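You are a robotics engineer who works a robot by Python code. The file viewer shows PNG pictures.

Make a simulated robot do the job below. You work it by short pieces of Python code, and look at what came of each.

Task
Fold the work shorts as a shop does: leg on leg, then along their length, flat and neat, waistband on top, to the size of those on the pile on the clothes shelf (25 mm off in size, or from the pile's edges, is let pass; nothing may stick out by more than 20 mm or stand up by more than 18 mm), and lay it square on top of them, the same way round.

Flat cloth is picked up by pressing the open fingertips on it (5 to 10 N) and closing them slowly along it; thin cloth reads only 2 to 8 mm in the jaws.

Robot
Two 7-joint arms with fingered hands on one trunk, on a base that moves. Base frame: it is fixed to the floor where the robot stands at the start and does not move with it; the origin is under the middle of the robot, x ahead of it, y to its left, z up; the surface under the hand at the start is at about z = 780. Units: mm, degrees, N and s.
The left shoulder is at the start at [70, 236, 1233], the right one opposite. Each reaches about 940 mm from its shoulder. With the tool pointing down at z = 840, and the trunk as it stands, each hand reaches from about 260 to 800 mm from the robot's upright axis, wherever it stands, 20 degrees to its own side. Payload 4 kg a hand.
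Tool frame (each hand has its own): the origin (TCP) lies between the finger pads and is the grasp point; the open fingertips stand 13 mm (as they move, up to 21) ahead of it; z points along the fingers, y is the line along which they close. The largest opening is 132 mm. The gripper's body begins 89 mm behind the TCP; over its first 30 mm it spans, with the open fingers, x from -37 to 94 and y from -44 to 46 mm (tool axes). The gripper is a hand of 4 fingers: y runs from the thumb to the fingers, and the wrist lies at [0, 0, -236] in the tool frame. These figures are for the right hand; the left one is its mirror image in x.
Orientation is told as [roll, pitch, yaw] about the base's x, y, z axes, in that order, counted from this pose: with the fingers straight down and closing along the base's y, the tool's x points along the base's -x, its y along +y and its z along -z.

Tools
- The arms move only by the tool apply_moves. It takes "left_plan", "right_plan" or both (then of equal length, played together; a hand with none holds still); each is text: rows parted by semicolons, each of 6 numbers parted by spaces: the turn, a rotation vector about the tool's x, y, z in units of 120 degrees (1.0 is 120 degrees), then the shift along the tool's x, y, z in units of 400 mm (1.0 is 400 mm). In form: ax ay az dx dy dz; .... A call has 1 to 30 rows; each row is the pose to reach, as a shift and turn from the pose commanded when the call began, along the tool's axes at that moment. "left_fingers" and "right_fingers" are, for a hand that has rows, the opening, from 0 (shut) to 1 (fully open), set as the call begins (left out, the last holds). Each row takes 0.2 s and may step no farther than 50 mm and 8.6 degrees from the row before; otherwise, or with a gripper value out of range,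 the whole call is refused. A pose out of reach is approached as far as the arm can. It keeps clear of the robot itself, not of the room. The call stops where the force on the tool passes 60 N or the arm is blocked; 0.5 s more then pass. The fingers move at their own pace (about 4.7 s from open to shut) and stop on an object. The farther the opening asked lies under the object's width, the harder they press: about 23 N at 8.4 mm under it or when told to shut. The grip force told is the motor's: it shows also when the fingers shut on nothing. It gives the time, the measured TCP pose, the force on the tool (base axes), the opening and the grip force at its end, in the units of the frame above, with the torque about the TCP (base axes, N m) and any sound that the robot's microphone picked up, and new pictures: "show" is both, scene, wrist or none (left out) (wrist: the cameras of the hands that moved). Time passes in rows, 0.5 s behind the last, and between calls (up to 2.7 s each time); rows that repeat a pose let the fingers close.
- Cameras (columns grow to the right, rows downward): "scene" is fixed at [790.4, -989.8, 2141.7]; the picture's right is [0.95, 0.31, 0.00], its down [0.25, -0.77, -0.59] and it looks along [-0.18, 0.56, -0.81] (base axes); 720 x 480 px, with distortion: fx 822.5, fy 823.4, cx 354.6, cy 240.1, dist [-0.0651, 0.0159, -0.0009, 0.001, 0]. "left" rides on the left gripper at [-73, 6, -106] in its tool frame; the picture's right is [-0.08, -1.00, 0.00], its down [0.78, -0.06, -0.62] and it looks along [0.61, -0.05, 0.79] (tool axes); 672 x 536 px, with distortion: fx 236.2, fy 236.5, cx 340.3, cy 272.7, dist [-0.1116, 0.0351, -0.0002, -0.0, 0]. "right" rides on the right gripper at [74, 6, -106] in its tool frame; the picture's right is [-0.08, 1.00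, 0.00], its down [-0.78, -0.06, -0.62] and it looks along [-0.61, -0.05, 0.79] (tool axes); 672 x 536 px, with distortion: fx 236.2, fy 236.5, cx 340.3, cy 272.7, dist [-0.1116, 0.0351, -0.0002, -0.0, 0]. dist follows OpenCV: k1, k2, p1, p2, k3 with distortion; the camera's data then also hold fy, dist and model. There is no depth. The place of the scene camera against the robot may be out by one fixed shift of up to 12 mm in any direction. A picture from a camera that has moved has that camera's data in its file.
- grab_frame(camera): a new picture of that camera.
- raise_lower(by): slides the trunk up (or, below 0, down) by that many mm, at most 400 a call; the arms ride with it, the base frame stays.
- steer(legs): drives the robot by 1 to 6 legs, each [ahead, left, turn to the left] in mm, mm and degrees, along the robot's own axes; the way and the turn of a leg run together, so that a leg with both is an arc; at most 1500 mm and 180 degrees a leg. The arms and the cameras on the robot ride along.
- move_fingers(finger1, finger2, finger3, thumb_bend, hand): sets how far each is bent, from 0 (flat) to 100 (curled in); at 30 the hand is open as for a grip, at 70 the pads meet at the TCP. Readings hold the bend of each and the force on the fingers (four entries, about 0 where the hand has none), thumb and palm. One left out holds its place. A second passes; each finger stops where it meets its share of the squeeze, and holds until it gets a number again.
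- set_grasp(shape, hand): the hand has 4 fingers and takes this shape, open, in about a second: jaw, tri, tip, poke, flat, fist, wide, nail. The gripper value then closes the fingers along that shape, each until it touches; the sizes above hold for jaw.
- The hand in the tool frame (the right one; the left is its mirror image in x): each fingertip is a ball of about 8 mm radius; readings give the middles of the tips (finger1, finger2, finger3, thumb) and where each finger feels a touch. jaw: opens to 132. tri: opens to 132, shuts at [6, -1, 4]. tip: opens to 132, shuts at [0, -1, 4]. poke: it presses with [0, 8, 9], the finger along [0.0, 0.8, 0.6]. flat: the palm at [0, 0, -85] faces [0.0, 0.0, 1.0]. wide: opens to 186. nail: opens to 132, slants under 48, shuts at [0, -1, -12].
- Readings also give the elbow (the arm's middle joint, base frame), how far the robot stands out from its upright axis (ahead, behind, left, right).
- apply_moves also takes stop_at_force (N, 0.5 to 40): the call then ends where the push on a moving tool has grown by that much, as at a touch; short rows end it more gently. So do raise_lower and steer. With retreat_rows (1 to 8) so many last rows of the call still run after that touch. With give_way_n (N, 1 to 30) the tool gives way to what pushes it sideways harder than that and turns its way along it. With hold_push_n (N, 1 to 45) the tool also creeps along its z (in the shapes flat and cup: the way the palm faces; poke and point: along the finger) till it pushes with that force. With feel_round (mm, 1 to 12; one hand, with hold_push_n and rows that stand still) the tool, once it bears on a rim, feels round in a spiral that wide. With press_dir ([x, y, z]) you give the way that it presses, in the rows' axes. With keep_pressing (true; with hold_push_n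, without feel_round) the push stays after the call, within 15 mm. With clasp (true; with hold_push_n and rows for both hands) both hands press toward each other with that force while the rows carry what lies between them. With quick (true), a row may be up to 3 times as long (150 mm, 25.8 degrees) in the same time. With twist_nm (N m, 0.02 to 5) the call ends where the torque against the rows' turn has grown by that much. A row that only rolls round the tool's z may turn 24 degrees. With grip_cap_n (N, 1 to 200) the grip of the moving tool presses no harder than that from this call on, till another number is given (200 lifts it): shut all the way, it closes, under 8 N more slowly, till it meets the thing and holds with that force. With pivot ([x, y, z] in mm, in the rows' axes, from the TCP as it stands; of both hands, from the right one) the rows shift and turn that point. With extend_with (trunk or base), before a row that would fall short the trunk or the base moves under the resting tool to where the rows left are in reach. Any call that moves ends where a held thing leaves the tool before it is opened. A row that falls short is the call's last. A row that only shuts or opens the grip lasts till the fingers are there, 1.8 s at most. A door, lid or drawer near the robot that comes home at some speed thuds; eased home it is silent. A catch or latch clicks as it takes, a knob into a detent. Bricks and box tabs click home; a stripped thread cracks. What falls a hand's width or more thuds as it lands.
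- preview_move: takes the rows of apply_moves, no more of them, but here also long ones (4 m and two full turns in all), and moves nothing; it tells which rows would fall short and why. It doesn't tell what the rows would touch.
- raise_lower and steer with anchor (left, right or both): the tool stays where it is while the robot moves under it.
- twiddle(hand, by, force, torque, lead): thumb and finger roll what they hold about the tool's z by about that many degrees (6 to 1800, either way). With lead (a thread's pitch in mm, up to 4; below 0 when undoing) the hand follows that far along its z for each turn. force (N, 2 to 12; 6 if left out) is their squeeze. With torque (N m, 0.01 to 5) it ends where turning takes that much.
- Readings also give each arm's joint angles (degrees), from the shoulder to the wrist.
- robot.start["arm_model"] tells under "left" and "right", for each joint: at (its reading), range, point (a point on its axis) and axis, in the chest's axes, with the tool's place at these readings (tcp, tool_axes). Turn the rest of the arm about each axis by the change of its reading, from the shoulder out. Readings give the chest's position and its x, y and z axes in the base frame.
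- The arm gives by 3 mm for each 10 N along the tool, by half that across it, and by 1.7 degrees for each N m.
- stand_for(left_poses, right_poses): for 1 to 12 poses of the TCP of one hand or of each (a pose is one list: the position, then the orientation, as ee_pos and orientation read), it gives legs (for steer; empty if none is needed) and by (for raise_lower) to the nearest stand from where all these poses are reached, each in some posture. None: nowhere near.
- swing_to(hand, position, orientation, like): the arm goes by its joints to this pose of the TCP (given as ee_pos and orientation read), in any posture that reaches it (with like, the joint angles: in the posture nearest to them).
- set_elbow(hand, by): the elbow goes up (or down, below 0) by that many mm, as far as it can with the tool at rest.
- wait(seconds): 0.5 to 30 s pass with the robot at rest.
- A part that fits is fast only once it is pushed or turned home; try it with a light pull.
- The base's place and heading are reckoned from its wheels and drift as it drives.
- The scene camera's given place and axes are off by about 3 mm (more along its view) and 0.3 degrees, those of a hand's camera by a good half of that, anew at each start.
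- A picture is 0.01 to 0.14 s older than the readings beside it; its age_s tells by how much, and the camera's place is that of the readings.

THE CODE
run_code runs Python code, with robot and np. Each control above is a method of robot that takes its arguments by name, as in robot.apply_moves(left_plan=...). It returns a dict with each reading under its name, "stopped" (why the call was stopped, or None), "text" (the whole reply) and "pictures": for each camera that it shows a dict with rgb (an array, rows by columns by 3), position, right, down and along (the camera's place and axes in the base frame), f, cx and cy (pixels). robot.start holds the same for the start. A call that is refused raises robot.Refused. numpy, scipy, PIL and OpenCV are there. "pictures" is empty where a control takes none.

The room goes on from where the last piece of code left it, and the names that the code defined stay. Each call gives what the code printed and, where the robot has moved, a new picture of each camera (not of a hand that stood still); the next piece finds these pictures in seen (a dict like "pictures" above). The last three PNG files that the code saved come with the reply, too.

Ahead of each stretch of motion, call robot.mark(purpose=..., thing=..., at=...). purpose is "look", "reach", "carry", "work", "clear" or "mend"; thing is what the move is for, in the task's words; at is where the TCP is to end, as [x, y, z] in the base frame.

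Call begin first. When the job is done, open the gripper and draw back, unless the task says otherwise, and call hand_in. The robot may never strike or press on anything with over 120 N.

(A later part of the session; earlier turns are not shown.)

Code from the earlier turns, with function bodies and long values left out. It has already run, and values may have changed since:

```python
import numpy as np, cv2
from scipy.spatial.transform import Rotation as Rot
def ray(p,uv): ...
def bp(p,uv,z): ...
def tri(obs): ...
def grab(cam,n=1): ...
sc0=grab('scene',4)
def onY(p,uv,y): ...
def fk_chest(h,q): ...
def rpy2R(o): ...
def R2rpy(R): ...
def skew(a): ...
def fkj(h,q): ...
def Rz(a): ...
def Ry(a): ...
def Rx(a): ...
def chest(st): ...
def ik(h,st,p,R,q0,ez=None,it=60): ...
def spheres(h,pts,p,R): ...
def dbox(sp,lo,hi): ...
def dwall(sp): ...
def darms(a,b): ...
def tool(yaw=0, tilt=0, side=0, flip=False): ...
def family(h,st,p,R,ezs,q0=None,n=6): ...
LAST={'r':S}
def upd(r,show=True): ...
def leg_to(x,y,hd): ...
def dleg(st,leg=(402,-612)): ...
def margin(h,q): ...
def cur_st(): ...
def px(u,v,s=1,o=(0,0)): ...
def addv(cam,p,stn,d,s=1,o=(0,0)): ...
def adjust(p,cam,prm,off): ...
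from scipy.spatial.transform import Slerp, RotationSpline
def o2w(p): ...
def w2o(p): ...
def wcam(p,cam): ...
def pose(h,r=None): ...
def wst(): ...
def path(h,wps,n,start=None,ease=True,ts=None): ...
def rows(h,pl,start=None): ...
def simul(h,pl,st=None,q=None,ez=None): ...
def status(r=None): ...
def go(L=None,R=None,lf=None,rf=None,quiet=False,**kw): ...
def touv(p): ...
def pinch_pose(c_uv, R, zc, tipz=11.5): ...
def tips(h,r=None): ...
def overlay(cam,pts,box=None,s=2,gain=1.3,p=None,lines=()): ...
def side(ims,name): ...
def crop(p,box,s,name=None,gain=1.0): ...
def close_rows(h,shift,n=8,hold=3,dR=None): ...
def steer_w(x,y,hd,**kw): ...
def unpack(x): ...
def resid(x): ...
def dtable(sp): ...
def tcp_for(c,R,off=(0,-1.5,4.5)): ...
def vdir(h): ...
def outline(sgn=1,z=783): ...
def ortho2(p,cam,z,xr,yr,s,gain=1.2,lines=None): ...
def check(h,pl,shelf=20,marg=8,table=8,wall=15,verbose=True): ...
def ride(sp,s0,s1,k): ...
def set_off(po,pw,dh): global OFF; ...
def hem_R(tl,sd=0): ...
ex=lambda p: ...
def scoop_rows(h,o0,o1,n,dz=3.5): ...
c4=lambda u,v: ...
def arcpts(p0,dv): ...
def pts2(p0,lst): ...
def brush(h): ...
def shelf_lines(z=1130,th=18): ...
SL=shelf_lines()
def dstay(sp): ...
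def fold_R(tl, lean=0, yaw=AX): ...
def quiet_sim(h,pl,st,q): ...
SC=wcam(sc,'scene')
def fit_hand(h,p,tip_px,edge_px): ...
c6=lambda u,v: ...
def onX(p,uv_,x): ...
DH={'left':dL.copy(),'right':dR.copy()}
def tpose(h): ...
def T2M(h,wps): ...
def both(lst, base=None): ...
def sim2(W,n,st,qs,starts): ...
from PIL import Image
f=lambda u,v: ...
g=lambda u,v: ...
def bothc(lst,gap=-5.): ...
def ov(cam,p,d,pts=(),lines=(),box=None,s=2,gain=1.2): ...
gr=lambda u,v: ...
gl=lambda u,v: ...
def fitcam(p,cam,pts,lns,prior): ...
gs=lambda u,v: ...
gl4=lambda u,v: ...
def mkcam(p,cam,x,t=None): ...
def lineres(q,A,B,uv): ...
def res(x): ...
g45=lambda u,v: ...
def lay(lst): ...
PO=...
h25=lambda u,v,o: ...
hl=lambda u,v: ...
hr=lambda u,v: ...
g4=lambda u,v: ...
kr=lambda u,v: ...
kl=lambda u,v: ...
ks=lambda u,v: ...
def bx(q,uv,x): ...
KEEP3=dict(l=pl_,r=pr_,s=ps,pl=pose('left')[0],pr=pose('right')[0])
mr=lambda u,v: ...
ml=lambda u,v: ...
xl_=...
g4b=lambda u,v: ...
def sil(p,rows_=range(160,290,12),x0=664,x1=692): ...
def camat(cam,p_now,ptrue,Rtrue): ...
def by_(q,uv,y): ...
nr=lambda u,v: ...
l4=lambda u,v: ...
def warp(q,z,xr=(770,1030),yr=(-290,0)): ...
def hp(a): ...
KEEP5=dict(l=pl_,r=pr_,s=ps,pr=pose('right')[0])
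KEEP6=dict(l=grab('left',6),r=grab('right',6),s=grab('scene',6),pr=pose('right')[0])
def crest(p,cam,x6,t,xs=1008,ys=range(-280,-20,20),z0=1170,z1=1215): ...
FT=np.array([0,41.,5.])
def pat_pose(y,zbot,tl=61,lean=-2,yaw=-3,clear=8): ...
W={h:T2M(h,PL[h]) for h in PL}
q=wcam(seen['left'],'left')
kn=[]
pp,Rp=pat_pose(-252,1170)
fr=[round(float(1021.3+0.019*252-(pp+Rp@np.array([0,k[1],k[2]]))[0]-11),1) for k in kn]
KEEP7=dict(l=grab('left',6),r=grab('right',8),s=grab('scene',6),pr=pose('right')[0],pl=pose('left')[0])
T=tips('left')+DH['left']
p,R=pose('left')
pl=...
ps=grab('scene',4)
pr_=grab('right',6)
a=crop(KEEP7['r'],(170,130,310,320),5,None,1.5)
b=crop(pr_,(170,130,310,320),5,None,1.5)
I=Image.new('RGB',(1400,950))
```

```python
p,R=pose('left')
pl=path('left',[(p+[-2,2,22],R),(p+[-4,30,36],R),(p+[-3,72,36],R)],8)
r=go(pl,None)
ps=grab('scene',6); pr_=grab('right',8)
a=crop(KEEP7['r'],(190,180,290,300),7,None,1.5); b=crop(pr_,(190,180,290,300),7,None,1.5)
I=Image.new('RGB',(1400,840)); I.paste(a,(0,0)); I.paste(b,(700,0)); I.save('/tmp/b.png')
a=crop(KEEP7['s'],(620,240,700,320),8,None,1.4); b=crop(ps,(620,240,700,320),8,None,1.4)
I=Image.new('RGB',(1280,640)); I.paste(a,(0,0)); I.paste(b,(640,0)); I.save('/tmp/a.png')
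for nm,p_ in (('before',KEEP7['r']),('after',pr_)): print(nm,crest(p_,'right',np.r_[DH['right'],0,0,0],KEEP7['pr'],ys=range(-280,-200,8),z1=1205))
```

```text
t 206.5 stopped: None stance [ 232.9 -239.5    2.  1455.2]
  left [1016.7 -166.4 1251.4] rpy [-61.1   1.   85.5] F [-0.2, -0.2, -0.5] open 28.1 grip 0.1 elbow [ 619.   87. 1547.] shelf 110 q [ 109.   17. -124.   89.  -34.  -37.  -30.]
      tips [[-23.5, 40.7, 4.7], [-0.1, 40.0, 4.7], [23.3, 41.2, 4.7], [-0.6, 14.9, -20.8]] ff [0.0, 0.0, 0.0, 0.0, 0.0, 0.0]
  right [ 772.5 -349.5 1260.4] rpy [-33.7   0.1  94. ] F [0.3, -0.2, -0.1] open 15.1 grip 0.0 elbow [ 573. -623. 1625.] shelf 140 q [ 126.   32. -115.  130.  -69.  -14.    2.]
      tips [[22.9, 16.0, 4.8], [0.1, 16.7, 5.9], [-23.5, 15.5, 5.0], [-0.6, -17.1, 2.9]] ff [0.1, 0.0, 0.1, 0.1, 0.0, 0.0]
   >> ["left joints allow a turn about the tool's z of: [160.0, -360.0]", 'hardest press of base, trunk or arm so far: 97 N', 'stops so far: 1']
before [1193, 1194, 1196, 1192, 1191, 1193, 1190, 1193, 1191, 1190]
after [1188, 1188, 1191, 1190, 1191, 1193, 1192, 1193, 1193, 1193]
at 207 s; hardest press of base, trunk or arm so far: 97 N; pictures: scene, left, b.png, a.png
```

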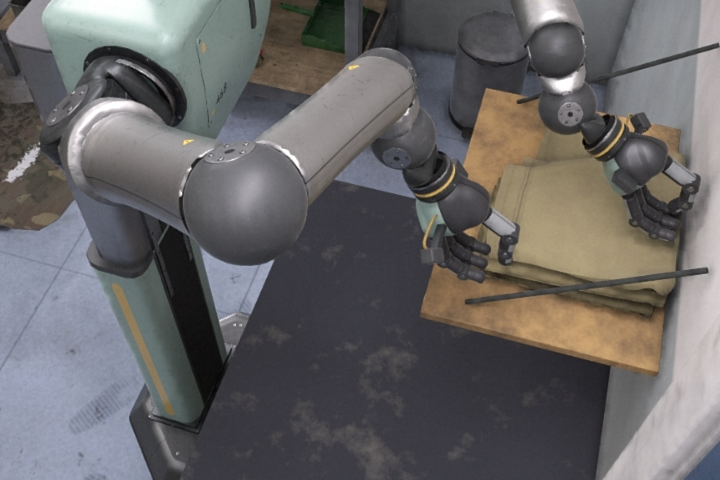

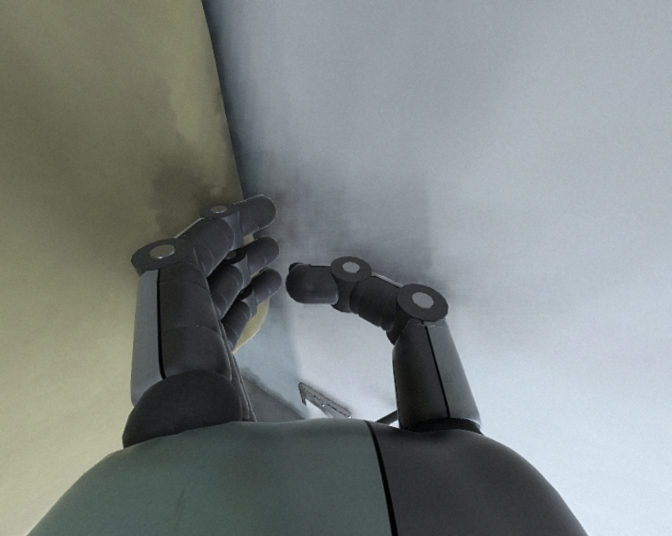

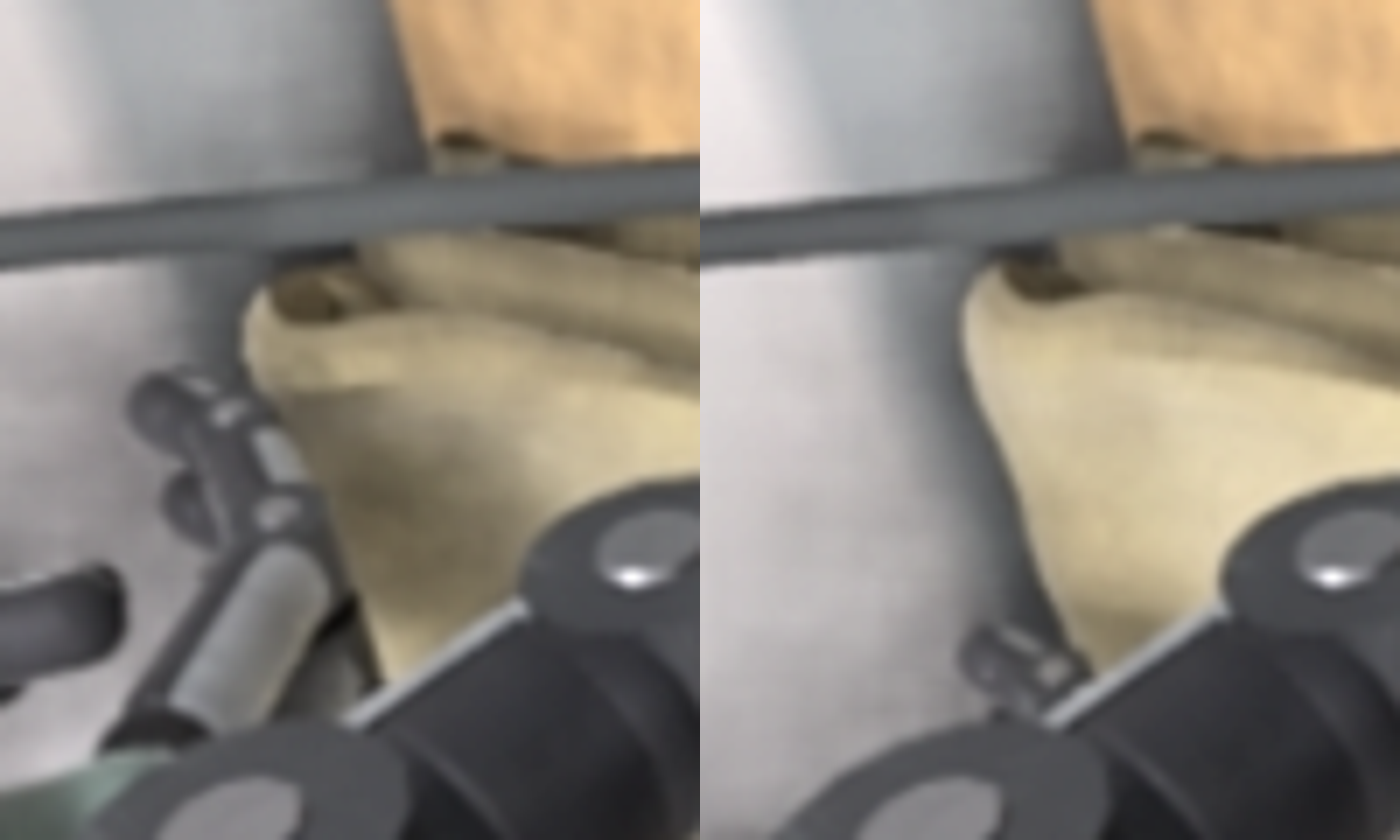

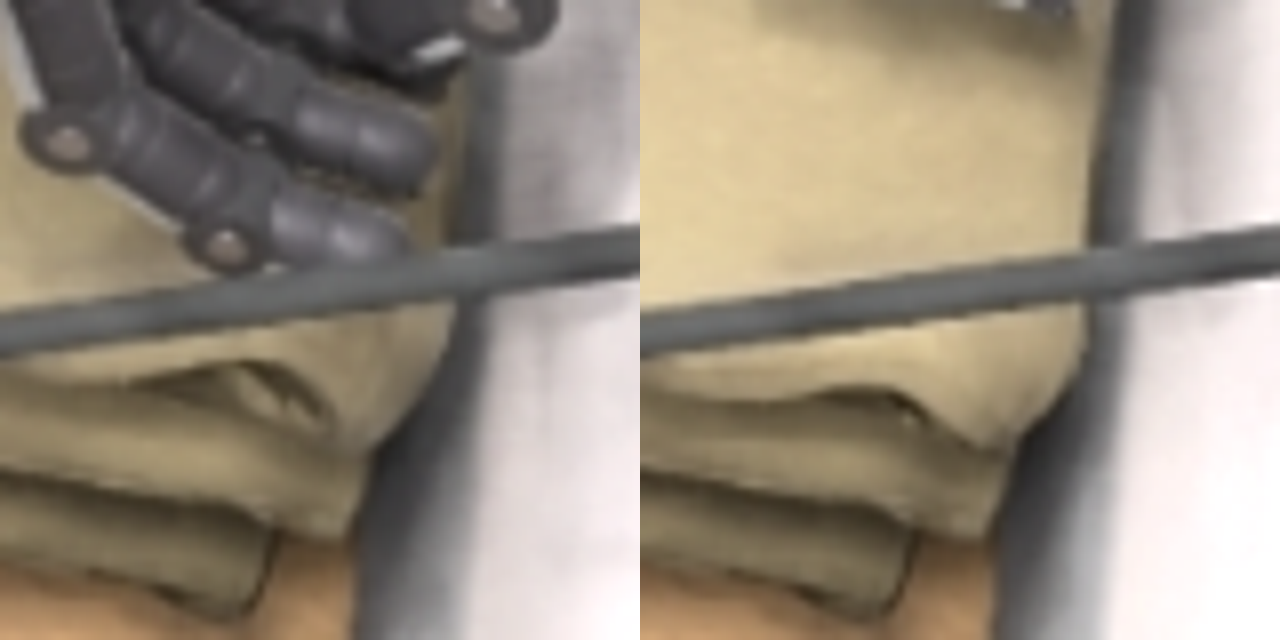

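```python
KEEP8=dict(r=pr_,s=ps,l=grab('left',4))
def pat(nxt,depth=42,f=10):
    p,R=pose('left')
    dn=[(p+np.array([0,0,-d],float),R) for d in np.linspace(7,depth,7)]
    b=dn[-1][0]; up=[(b+np.array(d,float),R) for d in nxt]
    return go(dn+up,None,stop_at_force=f,retreat_rows=len(up))
robot.mark(purpose="work",thing="fold of the work shorts on the pile",at=[float(v) for v in w2o(tpose('left')[0]+[-3,66,-2])])
r=pat([(-1,0,8),(-2,2,20),(-3,10,30),(-4,26,35),(-4,45,36),(-4,60,36),(-3.5,66,36)])
print((tips('left')+DH['left']).round())
ps=grab('scene',6); pr_=grab('right',8)
for nm,p_ in (('before',KEEP8['r']),('after',pr_)): print(nm,crest(p_,'right',np.r_[DH['right'],0,0,0],KEEP7['pr'],ys=range(-280,-180,8),z1=1205))
crop(ps,(560,120,710,330),5,None,1.3).save('/tmp/a.png')
```

```text
t 210.7 stopped: None stance [ 232.9 -239.5    2.  1455.3]
  left [1013.2 -100.1 1243. ] rpy [-61.    1.   85.5] F [0.0, -0.2, -0.5] open 27.9 grip 0.0 elbow [ 599.  147. 1536.] shelf 102 q [ 108.   27. -124.   94.  -28.  -37.  -39.]
      tips [[-23.5, 40.7, 4.7], [-0.1, 40.0, 4.7], [23.3, 41.2, 4.7], [0.2, 15.4, -20.2]] ff [0.0, 0.0, 0.0, 0.0, 0.0, 0.0]
  right [ 772.2 -349.3 1260.6] rpy [-33.7   0.1  94. ] F [0.3, -0.3, 0.0] open 15.1 grip 0.0 elbow [ 573. -623. 1625.] shelf 141 q [ 126.   32. -115.  130.  -69.  -14.    2.]
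      tips [[22.9, 16.0, 4.8], [0.1, 16.7, 5.9], [-23.5, 15.5, 5.0], [-0.6, -17.1, 2.9]] ff [0.0, 0.0, 0.1, 0.0, 0.1, 0.0]
   >> ["left joints allow a turn about the tool's z of: [150.0, -360.0]", 'a touch in row 8; it went on from row 9', 'hardest press of base, trunk or arm so far: 97 N', 'stops so far: 1']
[[1009.  -95. 1205.]
 [1007. -118. 1206.]
 [1005. -141. 1206.]
 [ 997. -117. 1240.]]
before [1188, 1188, 1191, 1190, 1191, 1193, 1192, 1193, 1193, 1193, 1192, 1192, 1190]
after [1189, 1188, 1191, 1190, 1193, 1193, 1192, 1192, 1191, 1190, 1189, 1189, 1189]
at 211 s; hardest press of base, trunk or arm so far: 97 N; pictures: scene, left, a.png
```

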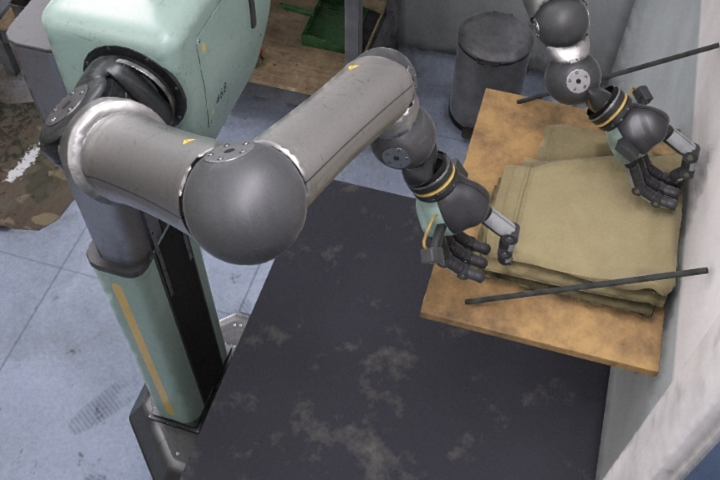

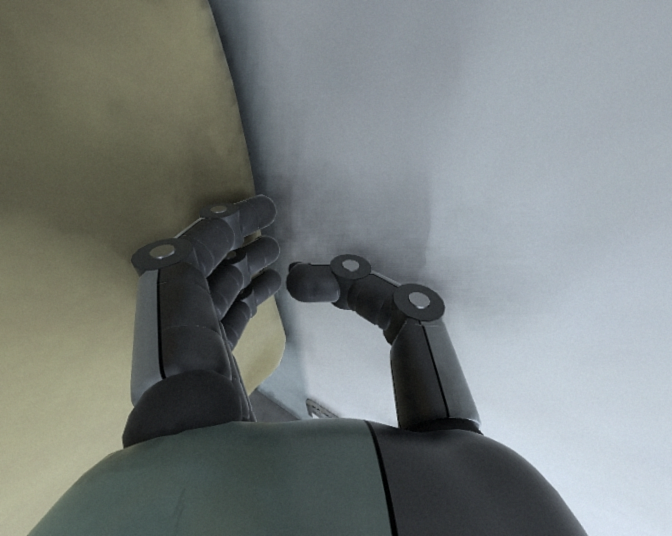

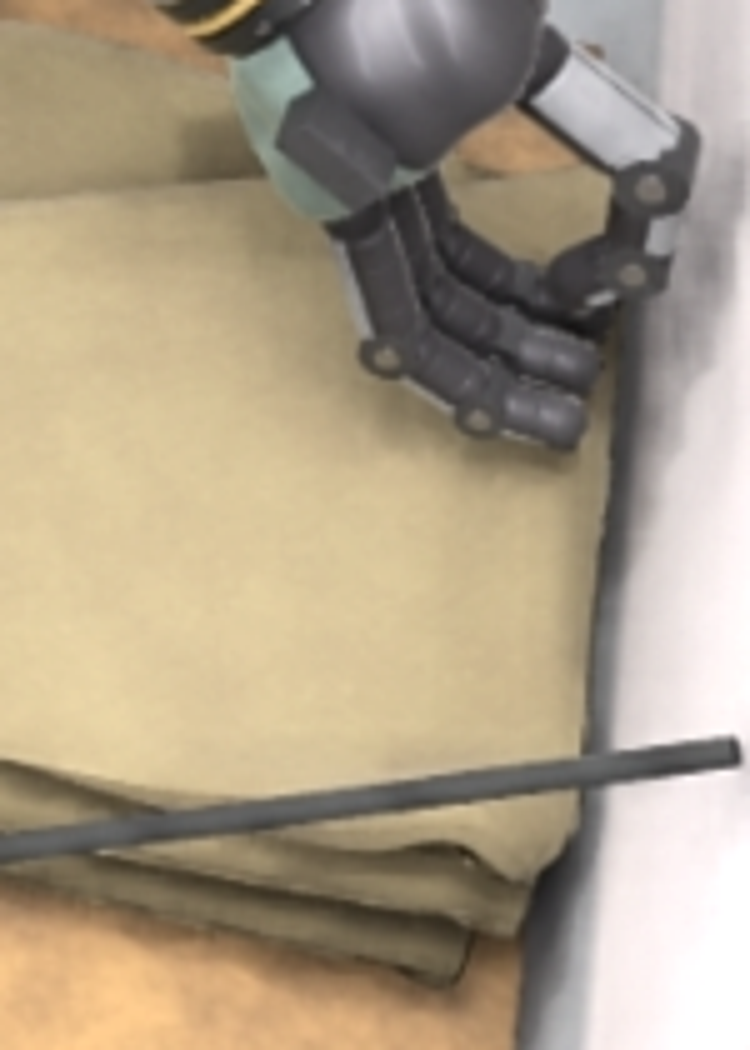

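```python
T=tips('left')+DH['left']; print(bp(SC,np.array([573,360])/5+[560,120],T[1][2]).round(),T[1].round())
p,R=tpose('left'); q=np.array(LAST['r']['left_joint angles'])
Rn=fold_R(61,0,1)
for nm,Rx in (('same',R),('turned',Rn)):
    c=p+R@FT+[-3,68,-34]; pp=c-Rx@FT; q_,err,pts=ik('left',wst(),pp-DH['left'],Rx,q); print(nm,int(dstay(spheres('left',pts+DH['left'],pp,Rx))),q_.round())
p,R=pose('left')
dn=[(p+np.array([1*d/34,0,-d],float),R) for d in np.linspace(6,35,6)]
c=dn[-1][0]+R@FT; sl=Slerp([0,1],Rot.from_matrix([R,Rn]))
up=[]
for d,s_ in zip([(-1,0,8),(-2,2,20),(-3,10,30),(-4,26,35),(-4,45,36),(-4,61,36),(-3,68,36)],(0,0,.15,.4,.65,.9,1)):
    Rx=sl(s_).as_matrix(); up.append((c+np.array(d,float)-Rx@FT,Rx))
robot.mark(purpose="work",thing="fold of the work shorts on the pile",at=[float(v) for v in w2o(up[-1][0]+DH['left'])])
r=go(dn+up,None,stop_at_force=10,retreat_rows=7)
print((tips('left')+DH['left']).round())
ps=grab('scene',6); overlay('scene',list(tips('left')+DH['left']),(560,90,710,330),4.5,1.3,p=ps).save('/tmp/a.png')
```

```text
[[1004. -115. 1206.]] [1007. -118. 1206.]
same 18 [ 106.   34. -131.   94.  -16.  -35.  -48.]
turned 26 [ 105.   32. -128.   93.  -24.  -40.  -41.]
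t 216.3 stopped: None stance [ 232.9 -239.5    2.  1455.2]
  left [1011.6  -31.1 1244.1] rpy [-61.3   0.   90.8] F [0.0, -0.2, -0.6] open 28.1 grip 0.0 elbow [ 580.  186. 1526.] shelf 103 q [ 107.   35. -122.   96.  -29.  -40.  -42.]
      tips [[-23.5, 40.7, 4.7], [-0.1, 40.0, 4.7], [23.3, 41.2, 4.7], [0.2, 15.4, -20.2]] ff [0.0, 0.1, 0.0, 0.0, 0.1, 0.0]
  right [ 772.3 -349.  1260.6] rpy [-33.7   0.2  94. ] F [0.4, -0.4, 0.2] open 15.1 grip 0.1 elbow [ 573. -623. 1625.] shelf 141 q [ 126.   32. -115.  130.  -69.  -14.    2.]
      tips [[22.9, 16.0, 4.8], [0.1, 16.7, 5.9], [-23.5, 15.5, 5.0], [-0.6, -17.1, 2.9]] ff [0.1, 0.1, 0.0, 0.0, 0.0, 0.0]
   >> ["left joints allow a turn about the tool's z of: [150.0, -360.0]", 'hardest press of base, trunk or arm so far: 97 N', 'stops so far: 1']
[[1005.  -26. 1207.]
 [1006.  -50. 1207.]
 [1006.  -73. 1206.]
 [ 996.  -50. 1241.]]
at 216 s; hardest press of base, trunk or arm so far: 97 N; pictures: scene, left, a.png
```

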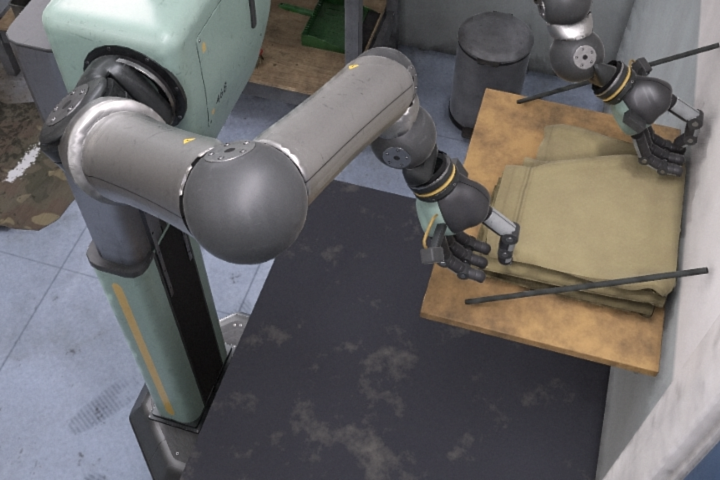

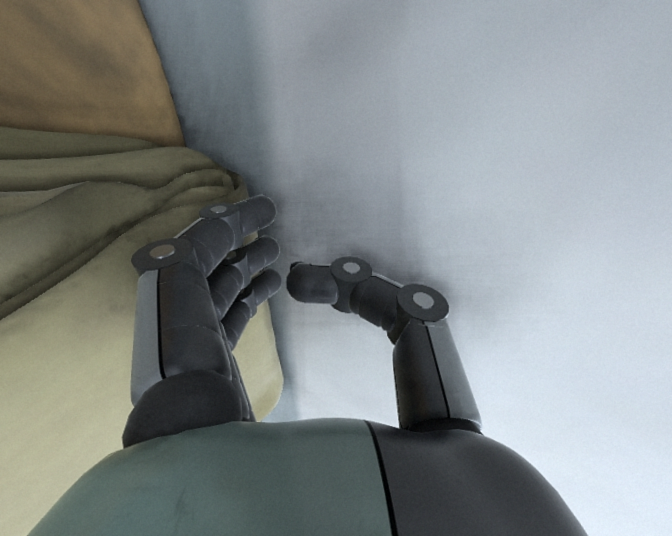

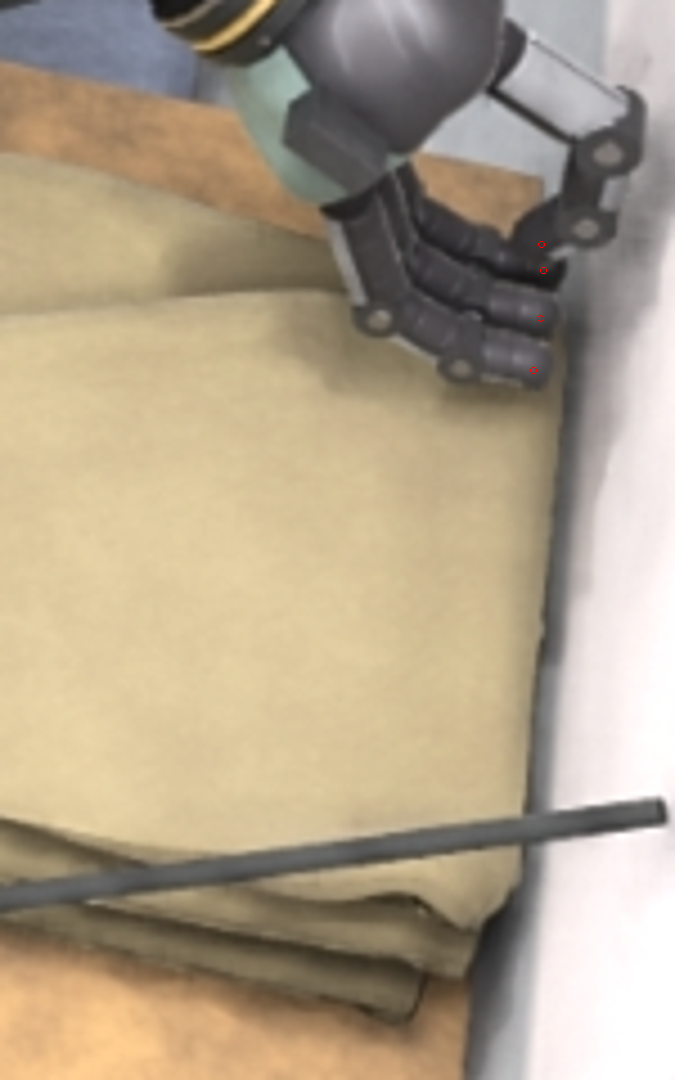

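```python
p,R=pose('left')
dn=[(p+np.array([2*min(1,d/12),4*min(1,d/12),-d],float),R) for d in np.linspace(6,39,6)]
b=dn[-1][0]; up=[(b+np.array(d,float),R) for d in ((-1,0,7),(-2,0,18),(-5,0,32))]
robot.mark(purpose="work",thing="fold of the work shorts on the pile",at=[float(v) for v in w2o(b+DH['left'])])
r=go(dn+up,None,stop_at_force=10,retreat_rows=3,quiet=True)
Robs=fold_R(36,-5,1.5); pobs=np.array([810,-25,1300.])
pl=path('left',T2M('left',[(np.array([960,-42,1285.]),fold_R(52,-2,1.2)),(pobs,Robs)]),11)
ok,o=check('left',pl); print([int(dstay(x['sp']+np.r_[DH['left'],0])) for x in o])
robot.mark(purpose="clear",thing="folded work shorts",at=[float(v) for v in w2o(pobs)])
r=go(pl,None,lf=0.12)
ps=grab('scene',6); pl_=grab('left',8); pr_=grab('right',8)
print(list(range(-280,-20,20)))
for nm,p_,t in (('K3',KEEP3['l'],KEEP3['pl']),('K6',KEEP6['l'],KEEP3['pl']),('now',pl_,pose('left')[0])): print('L',nm,crest(p_,'left',xl_,t))
print('R',crest(pr_,'right',np.r_[DH['right'],0,0,0],KEEP7['pr'],ys=range(-280,-180,8),z1=1205))
print(sil(KEEP3['s'])); print(sil(ps))
a=crop(KEEP6['l'],(220,110,440,290),4,None,1.4); b=crop(pl_,(220,110,440,290),4,None,1.4)
I=Image.new('RGB',(880,1440)); I.paste(a,(0,0)); I.paste(b,(0,720)); I.save('/tmp/c.png')
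crop(ps,(440,100,720,340),4,None,1.25).save('/tmp/a.png')
```

```text
>> ["left joints allow a turn about the tool's z of: [140.0, -360.0]", 'a touch in row 7; it went on from row 8', 'hardest press of base, trunk or arm so far: 97 N', 'stops so far: 1']
left err 0 shelf 108 wall 30 table 462 end q [ 125.   52. -113.  125.  -66.  -12.  -21.] elbow [ 484.  263. 1581.]
   joint margin 18 elbow z [1526, 1555, 1572, 1580]
[33, 45, 62, 78, 93, 101, 109, 118, 127, 135, 141]
t 222.6 stopped: None stance [ 232.9 -239.5    2.  1454.4]
  left [ 800.    -6.  1299.7] rpy [-36.2   4.   88.5] F [0.1, -0.2, -0.4] open 16.8 grip 0.1 elbow [ 481.  265. 1581.] shelf 178 q [ 126.   53. -112.  126.  -66.  -12.  -21.]
      tips [[-23.3, 16.4, 4.8], [-0.5, 15.9, 5.3], [22.8, 15.9, 5.3], [0.2, -18.0, 3.3]] ff [0.1, 0.1, 0.1, 0.0, 0.0, 0.1]
  right [ 772.5 -348.8 1260.6] rpy [-33.7   0.2  94. ] F [0.3, -0.1, -0.1] open 15.1 grip 0.2 elbow [ 573. -623. 1624.] shelf 141 q [ 126.   32. -115.  129.  -69.  -14.    2.]
      tips [[22.9, 16.0, 4.8], [0.1, 16.7, 5.9], [-23.5, 15.5, 5.0], [-0.6, -17.1, 2.9]] ff [0.0, 0.1, 0.0, 0.1, 0.0, 0.1]
   >> ["left joints allow a turn about the tool's z of: [150.0, -190.0]", 'hardest press of base, trunk or arm so far: 97 N', 'stops so far: 1']
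[-280, -260, -240, -220, -200, -180, -160, -140, -120, -100, -80, -60, -40]
L K3 [1182, 1181, None, None, None, None, 1198, 1198, 1199, 1198, 1198, 1197, 1195]
L K6 [1181, 1181, None, None, None, None, 1197, 1196, 1196, 1196, 1197, 1197, 1194]
L now [1185, 1183, None, None, None, None, 1195, 1193, 1194, 1193, 1193, 1192, 1190]
R [1189, 1189, 1191, 1191, 1193, 1194, 1192, 1192, 1191, 1191, 1190, 1189, 1190]
[684.6, 684.4, 684.8, 683.6, 682.2, 681.2, 680.3, 679.4, 679.0, 678.7, 677.2]
[683.7, 683.7, 684.1, 682.8, 681.5, 680.5, 679.6, 678.2, 677.9, 677.6, 677.6]
at 223 s; hardest press of base, trunk or arm so far: 97 N; pictures: scene, left, c.png, a.png
```

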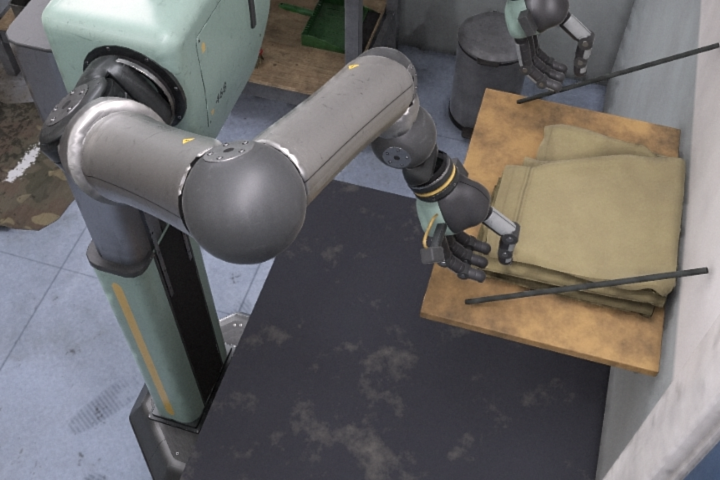

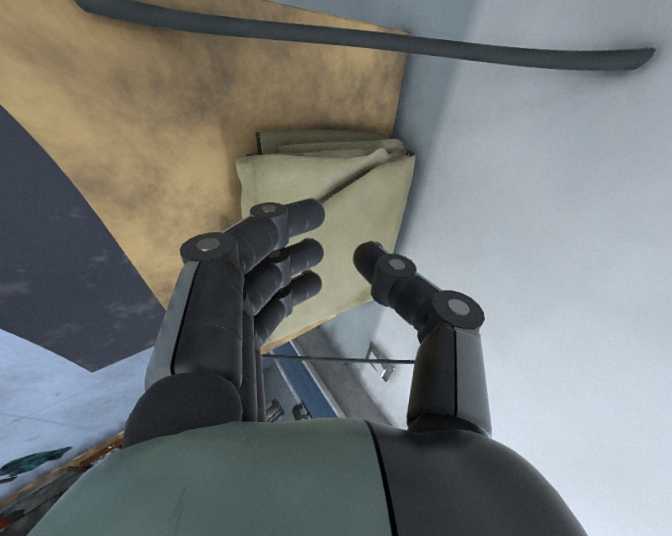

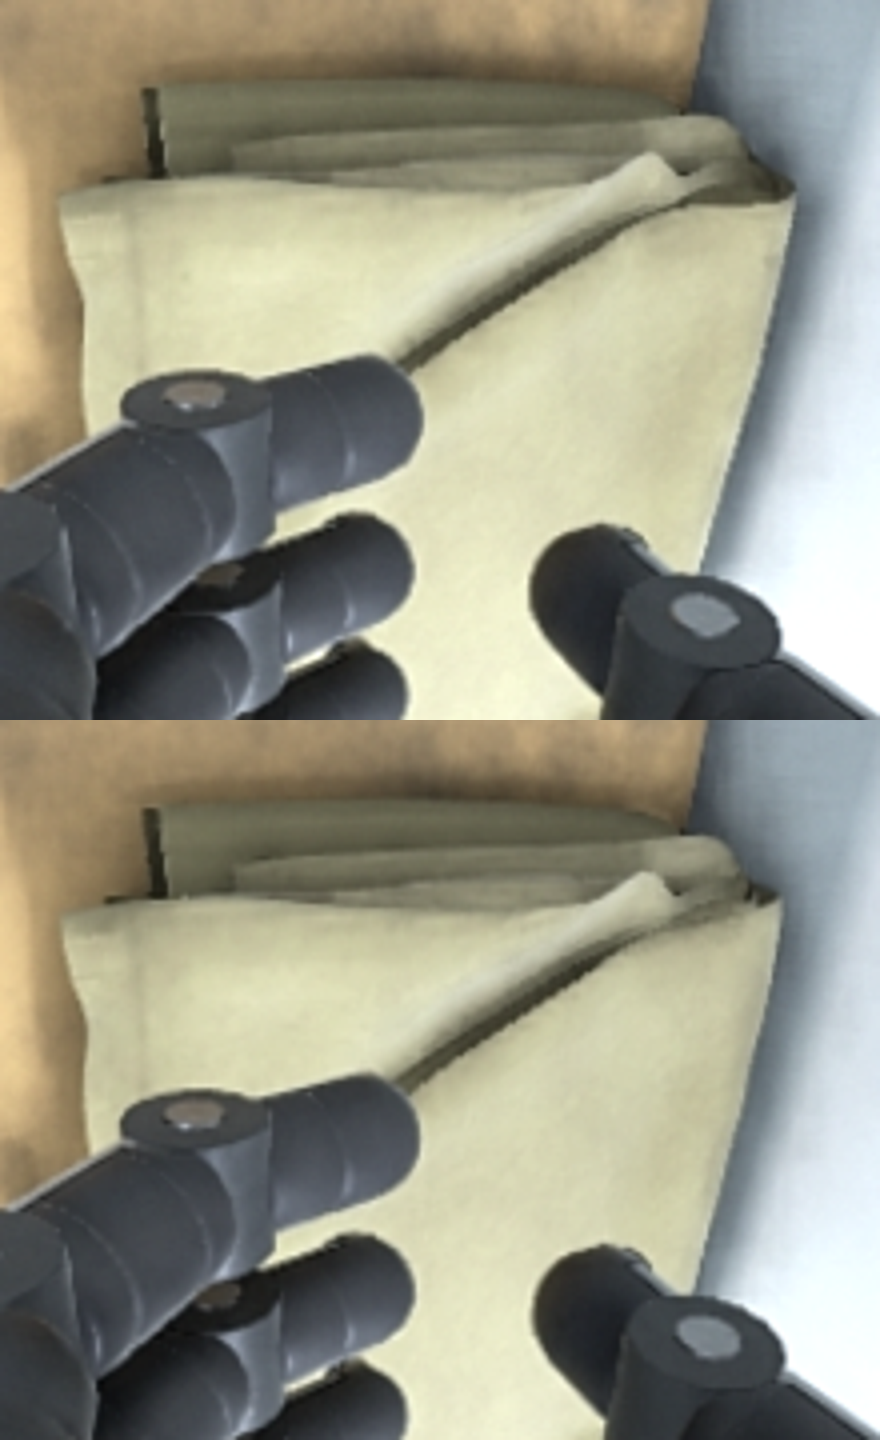

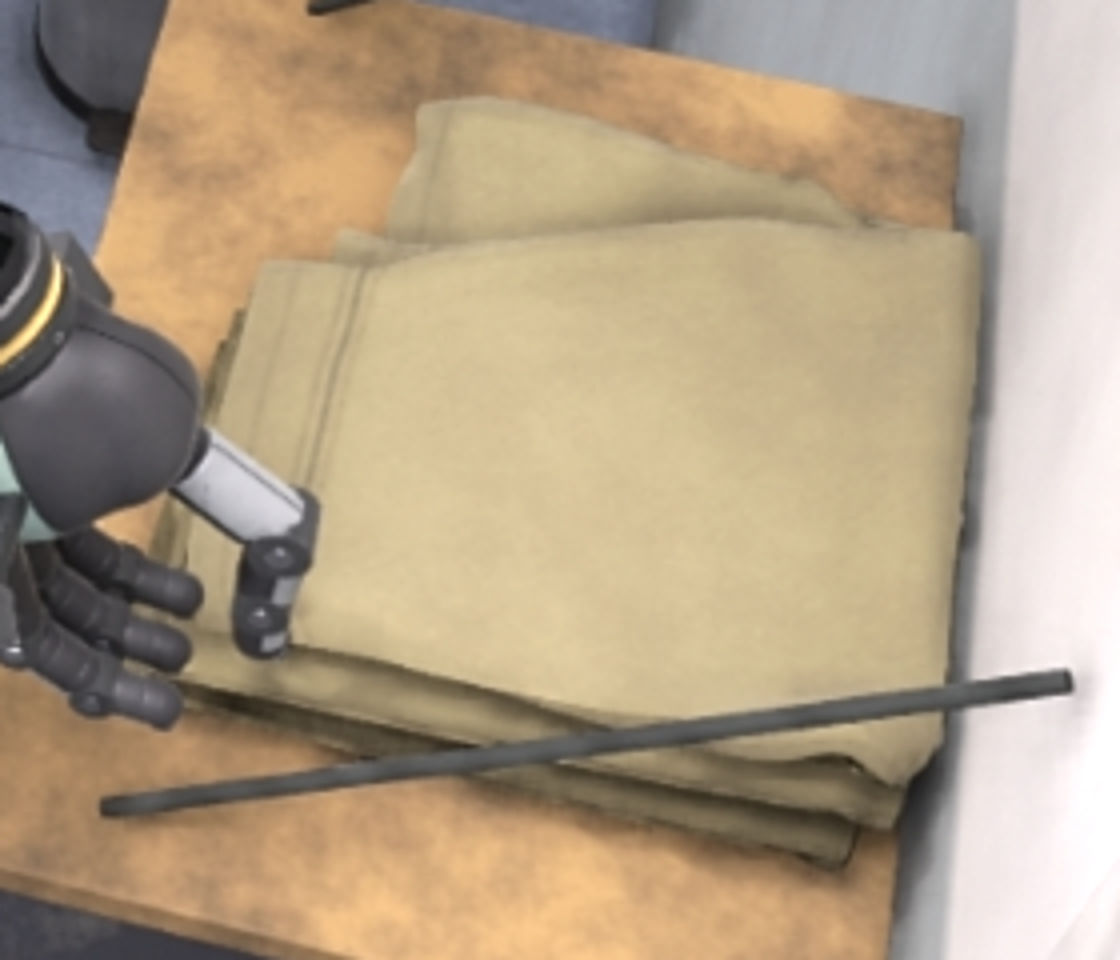

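```python
ortho2(ps,'scene',1175,(700,1050),(-340,50),2.8,lines=[PO]).save('/tmp/a.png')
ov('right',pr_,DH['right'],lines=SL+[PO],box=(210,170,440,410),s=4.5,gain=1.5).save('/tmp/b.png')
```

```text
at 223 s; hardest press of base, trunk or arm so far: 97 N; pictures: a.png, b.png
```

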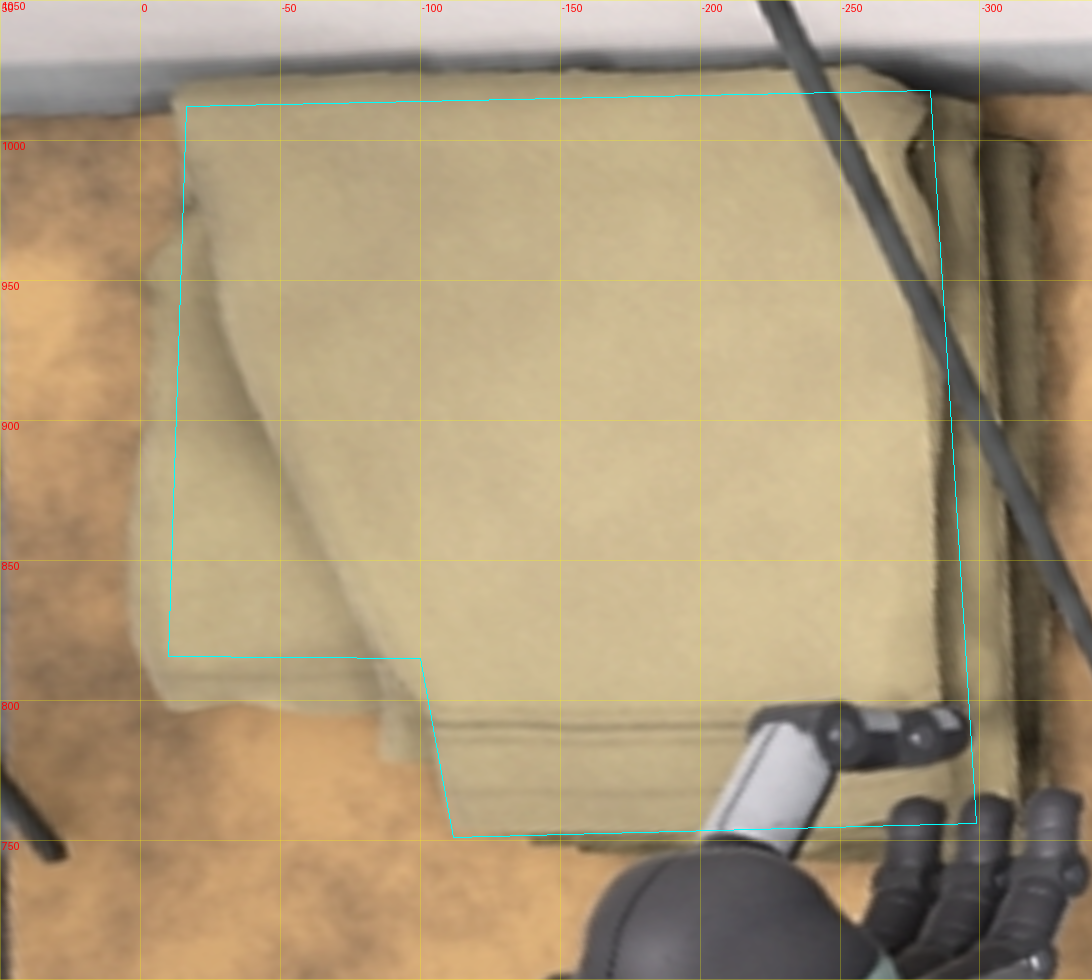

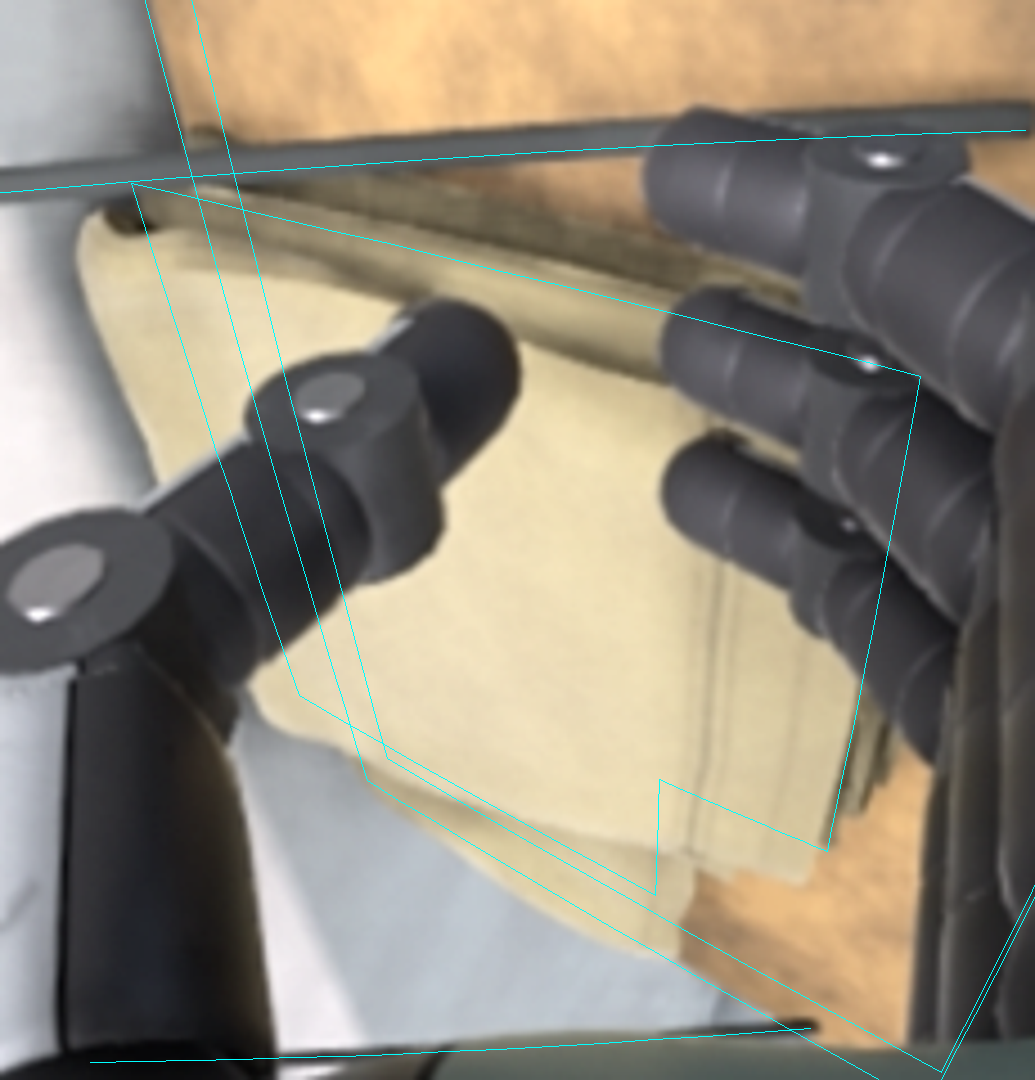

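```python
cl1=camat('left',pl_,np.array([845.7,-67.8,1260.3]),fold_R(27,-5,1.8))
hs=bp(SC,np.array([(322,410),(316,460),(335,383)])/4+[420,40],1160); print('hem while laying (scene, z=1160)',hs.round().tolist())
print('same from the left camera',bx(cl1,np.array([(107,140),(130,190),(160,238)]),735).round().tolist())
s0=sc0 if isinstance(sc0,dict) else {'rgb':sc0}
print('pile left edge',bp(SC,[gs(*a) for a in [(215,262),(280,268),(345,278),(440,255),(560,241)]],1158)[:,:2].round().tolist())
a=crop(ps,(490,110,590,190),10,None,1.3); a.save('/tmp/a.png')
crop(KEEP5['r'],(260,290,420,400),7,None,1.5).save('/tmp/b.png')
```

```text
hem while laying (scene, z=1160) [[735.0, -54.0, 1160.0], [739.0, -82.0, 1160.0], [737.0, -38.0, 1160.0]]
same from the left camera [[735.0, -33.0, 1144.0], [735.0, -63.0, 1149.0], [735.0, -115.0, 1132.0]]
pile left edge [[752.0, -113.0], [771.0, -109.0], [792.0, -107.0], [818.0, -88.0], [854.0, -70.0]]
at 223 s; hardest press of base, trunk or arm so far: 97 N; pictures: a.png, b.png
```

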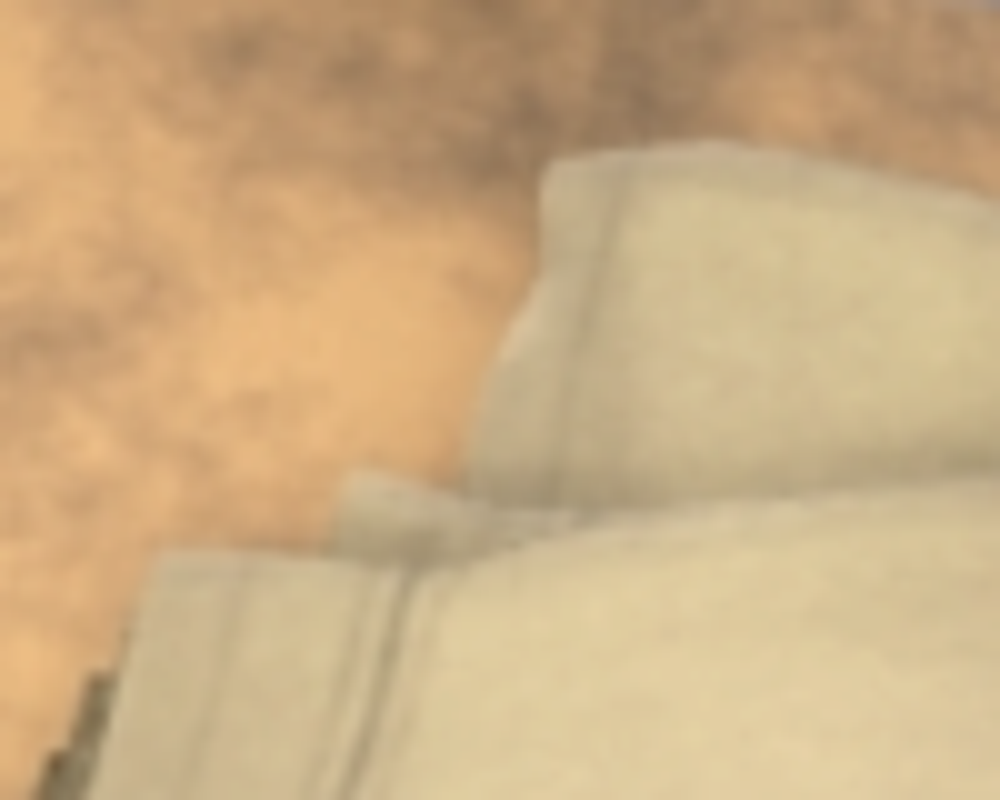

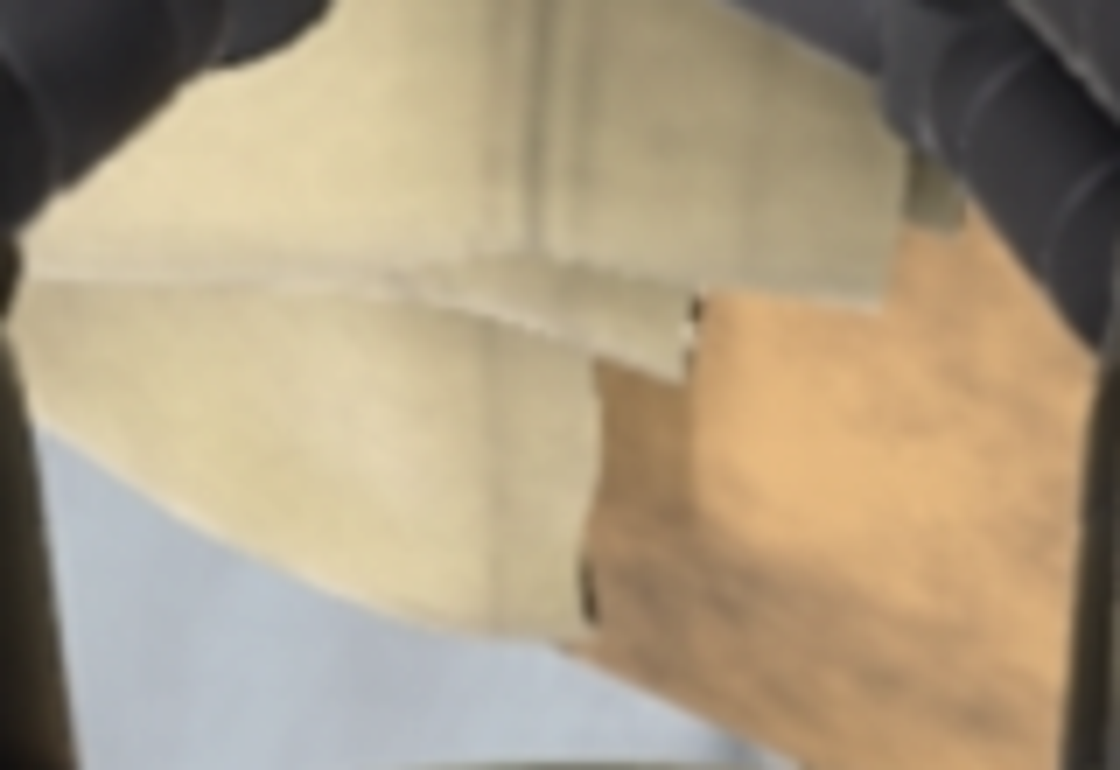

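```python
q5=mkcam(KEEP5['r'],'right',np.r_[DH['right'],0,0,0],KEEP5['pr'])
s10=lambda u,v:(np.array([u,v],float)+0.5)/10-0.5+[490,110]; r7=lambda u,v:(np.array([u,v],float)+0.5)/7-0.5+[260,290]
for nm,a,b in (('lower corner',(350,470),(682,382)),('top corner',(160,552),(882,308)),('hem corner',(545,163),(592,640))):
    X_,e=tri([(SC,s10(*a)),(q5,r7(*b))]); print(nm,X_.round(),np.round(e,1), 'scene at 1165/1170/1175',[bp(SC,s10(*a),z)[0,:2].round().tolist() for z in (1165,1170,1175)])
```

```text
lower corner [ 778.  -77. 1165.] [0. 0.] scene at 1165/1170/1175 [[778.0, -77.0], [778.0, -81.0], [778.0, -86.0]]
top corner [ 753. -102. 1163.] [0.6 0.6] scene at 1165/1170/1175 [[753.0, -103.0], [753.0, -108.0], [754.0, -112.0]]
hem corner [ 795.   -2. 1167.] [0.8 0.8] scene at 1165/1170/1175 [[796.0, -1.0], [796.0, -6.0], [796.0, -11.0]]
at 223 s; hardest press of base, trunk or arm so far: 97 N; pictures: none, as the robot has not moved
```

```python
KEEP9=dict(s=ps,l=pl_,r=pr_)
DH['left']=np.array([10.5,-13,2.5])
F3=np.array(LAST['r']['left_fingertips'][2]); Rc=fold_R(36,9,1.5)
print('tips rel. to inner tip',((np.array(LAST['r']['left_fingertips'])-F3)@Rc.T).round(1).tolist())
c=np.array([787,-88,1192.]); tgt=c-Rc@F3
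pl=path('left',T2M('left',[(tgt+[3,6,35],fold_R(36,5,1.5)),(tgt,Rc)]),9)
ok,o=check('left',pl+[(pl[-1][0]+[-24,-10,-25],Rc)])
S=spheres('right',ik('right',wst(),*pose('right'),np.array(LAST['r']['right_joint angles']))[2],*pose('right')); print('arms',[int(darms(x['sp'],S)) for x in o])
t=robot.preview_move(left_plan=rows('left',pl+[(pl[-1][0]+[-24,-10,-25],Rc)]))['text']; print(t.split('\n')[0])
if t.startswith('every') and min(darms(x['sp'],S) for x in o)>25:
    robot.mark(purpose="reach",thing="lower waistband corner of the work shorts",at=[float(v) for v in w2o(tgt-[0,0,20])])
    r=go(pl,None)
    ps=grab('scene',4); overlay('scene',list(tips('left')+DH['left']),(460,90,600,220),7,1.3,p=ps).save('/tmp/a.png')
```

```text
tips rel. to inner tip [[-6.1, 45.3, 5.9], [-2.7, 22.9, 2.9], [0.0, 0.0, 0.0], [23.6, 22.6, 24.4]]
left err 0 shelf 59 wall 215 table 413 end q [ 114.   24. -120.  127.  -77.  -28.   14.] elbow [ 597.  127. 1574.]
   joint margin 7 elbow z [1583, 1594, 1591, 1573]
arms [195, 182, 169, 156, 146, 139, 136, 135, 136, 134]
every row is in reach
t 224.8 stopped: None stance [ 232.9 -239.5    2.  1456.1]
  left [ 785.3  -54.2 1205.6] rpy [-36.5  -7.3  97.1] F [0.1, -0.4, -0.2] open 15.8 grip 0.1 elbow [ 582.  134. 1601.] shelf 83 q [ 119.   25. -122.  125.  -73.  -24.    9.]
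      tips [[-23.3, 16.4, 4.8], [-0.5, 15.9, 5.3], [22.8, 15.9, 5.3], [1.0, -17.3, 3.6]] ff [0.1, 0.0, 0.1, 0.1, 0.0, 0.0]
  right [ 772.8 -349.6 1260.1] rpy [-33.6   0.1  94. ] F [0.5, -0.4, -0.3] open 15.1 grip 0.1 elbow [ 574. -622. 1625.] shelf 140 q [ 126.   32. -116.  130.  -69.  -14.    2.]
      tips [[22.9, 16.0, 4.8], [0.1, 16.7, 5.9], [-23.5, 15.5, 5.0], [-0.6, -17.1, 2.9]] ff [0.0, 0.0, 0.1, 0.0, 0.1, 0.0]
   >> ["left joints allow a turn about the tool's z of: [180.0, -160.0]", 'hardest press of base, trunk or arm so far: 97 N', 'stops so far: 1']
at 225 s; hardest press of base, trunk or arm so far: 97 N; pictures: scene, left, a.png
```

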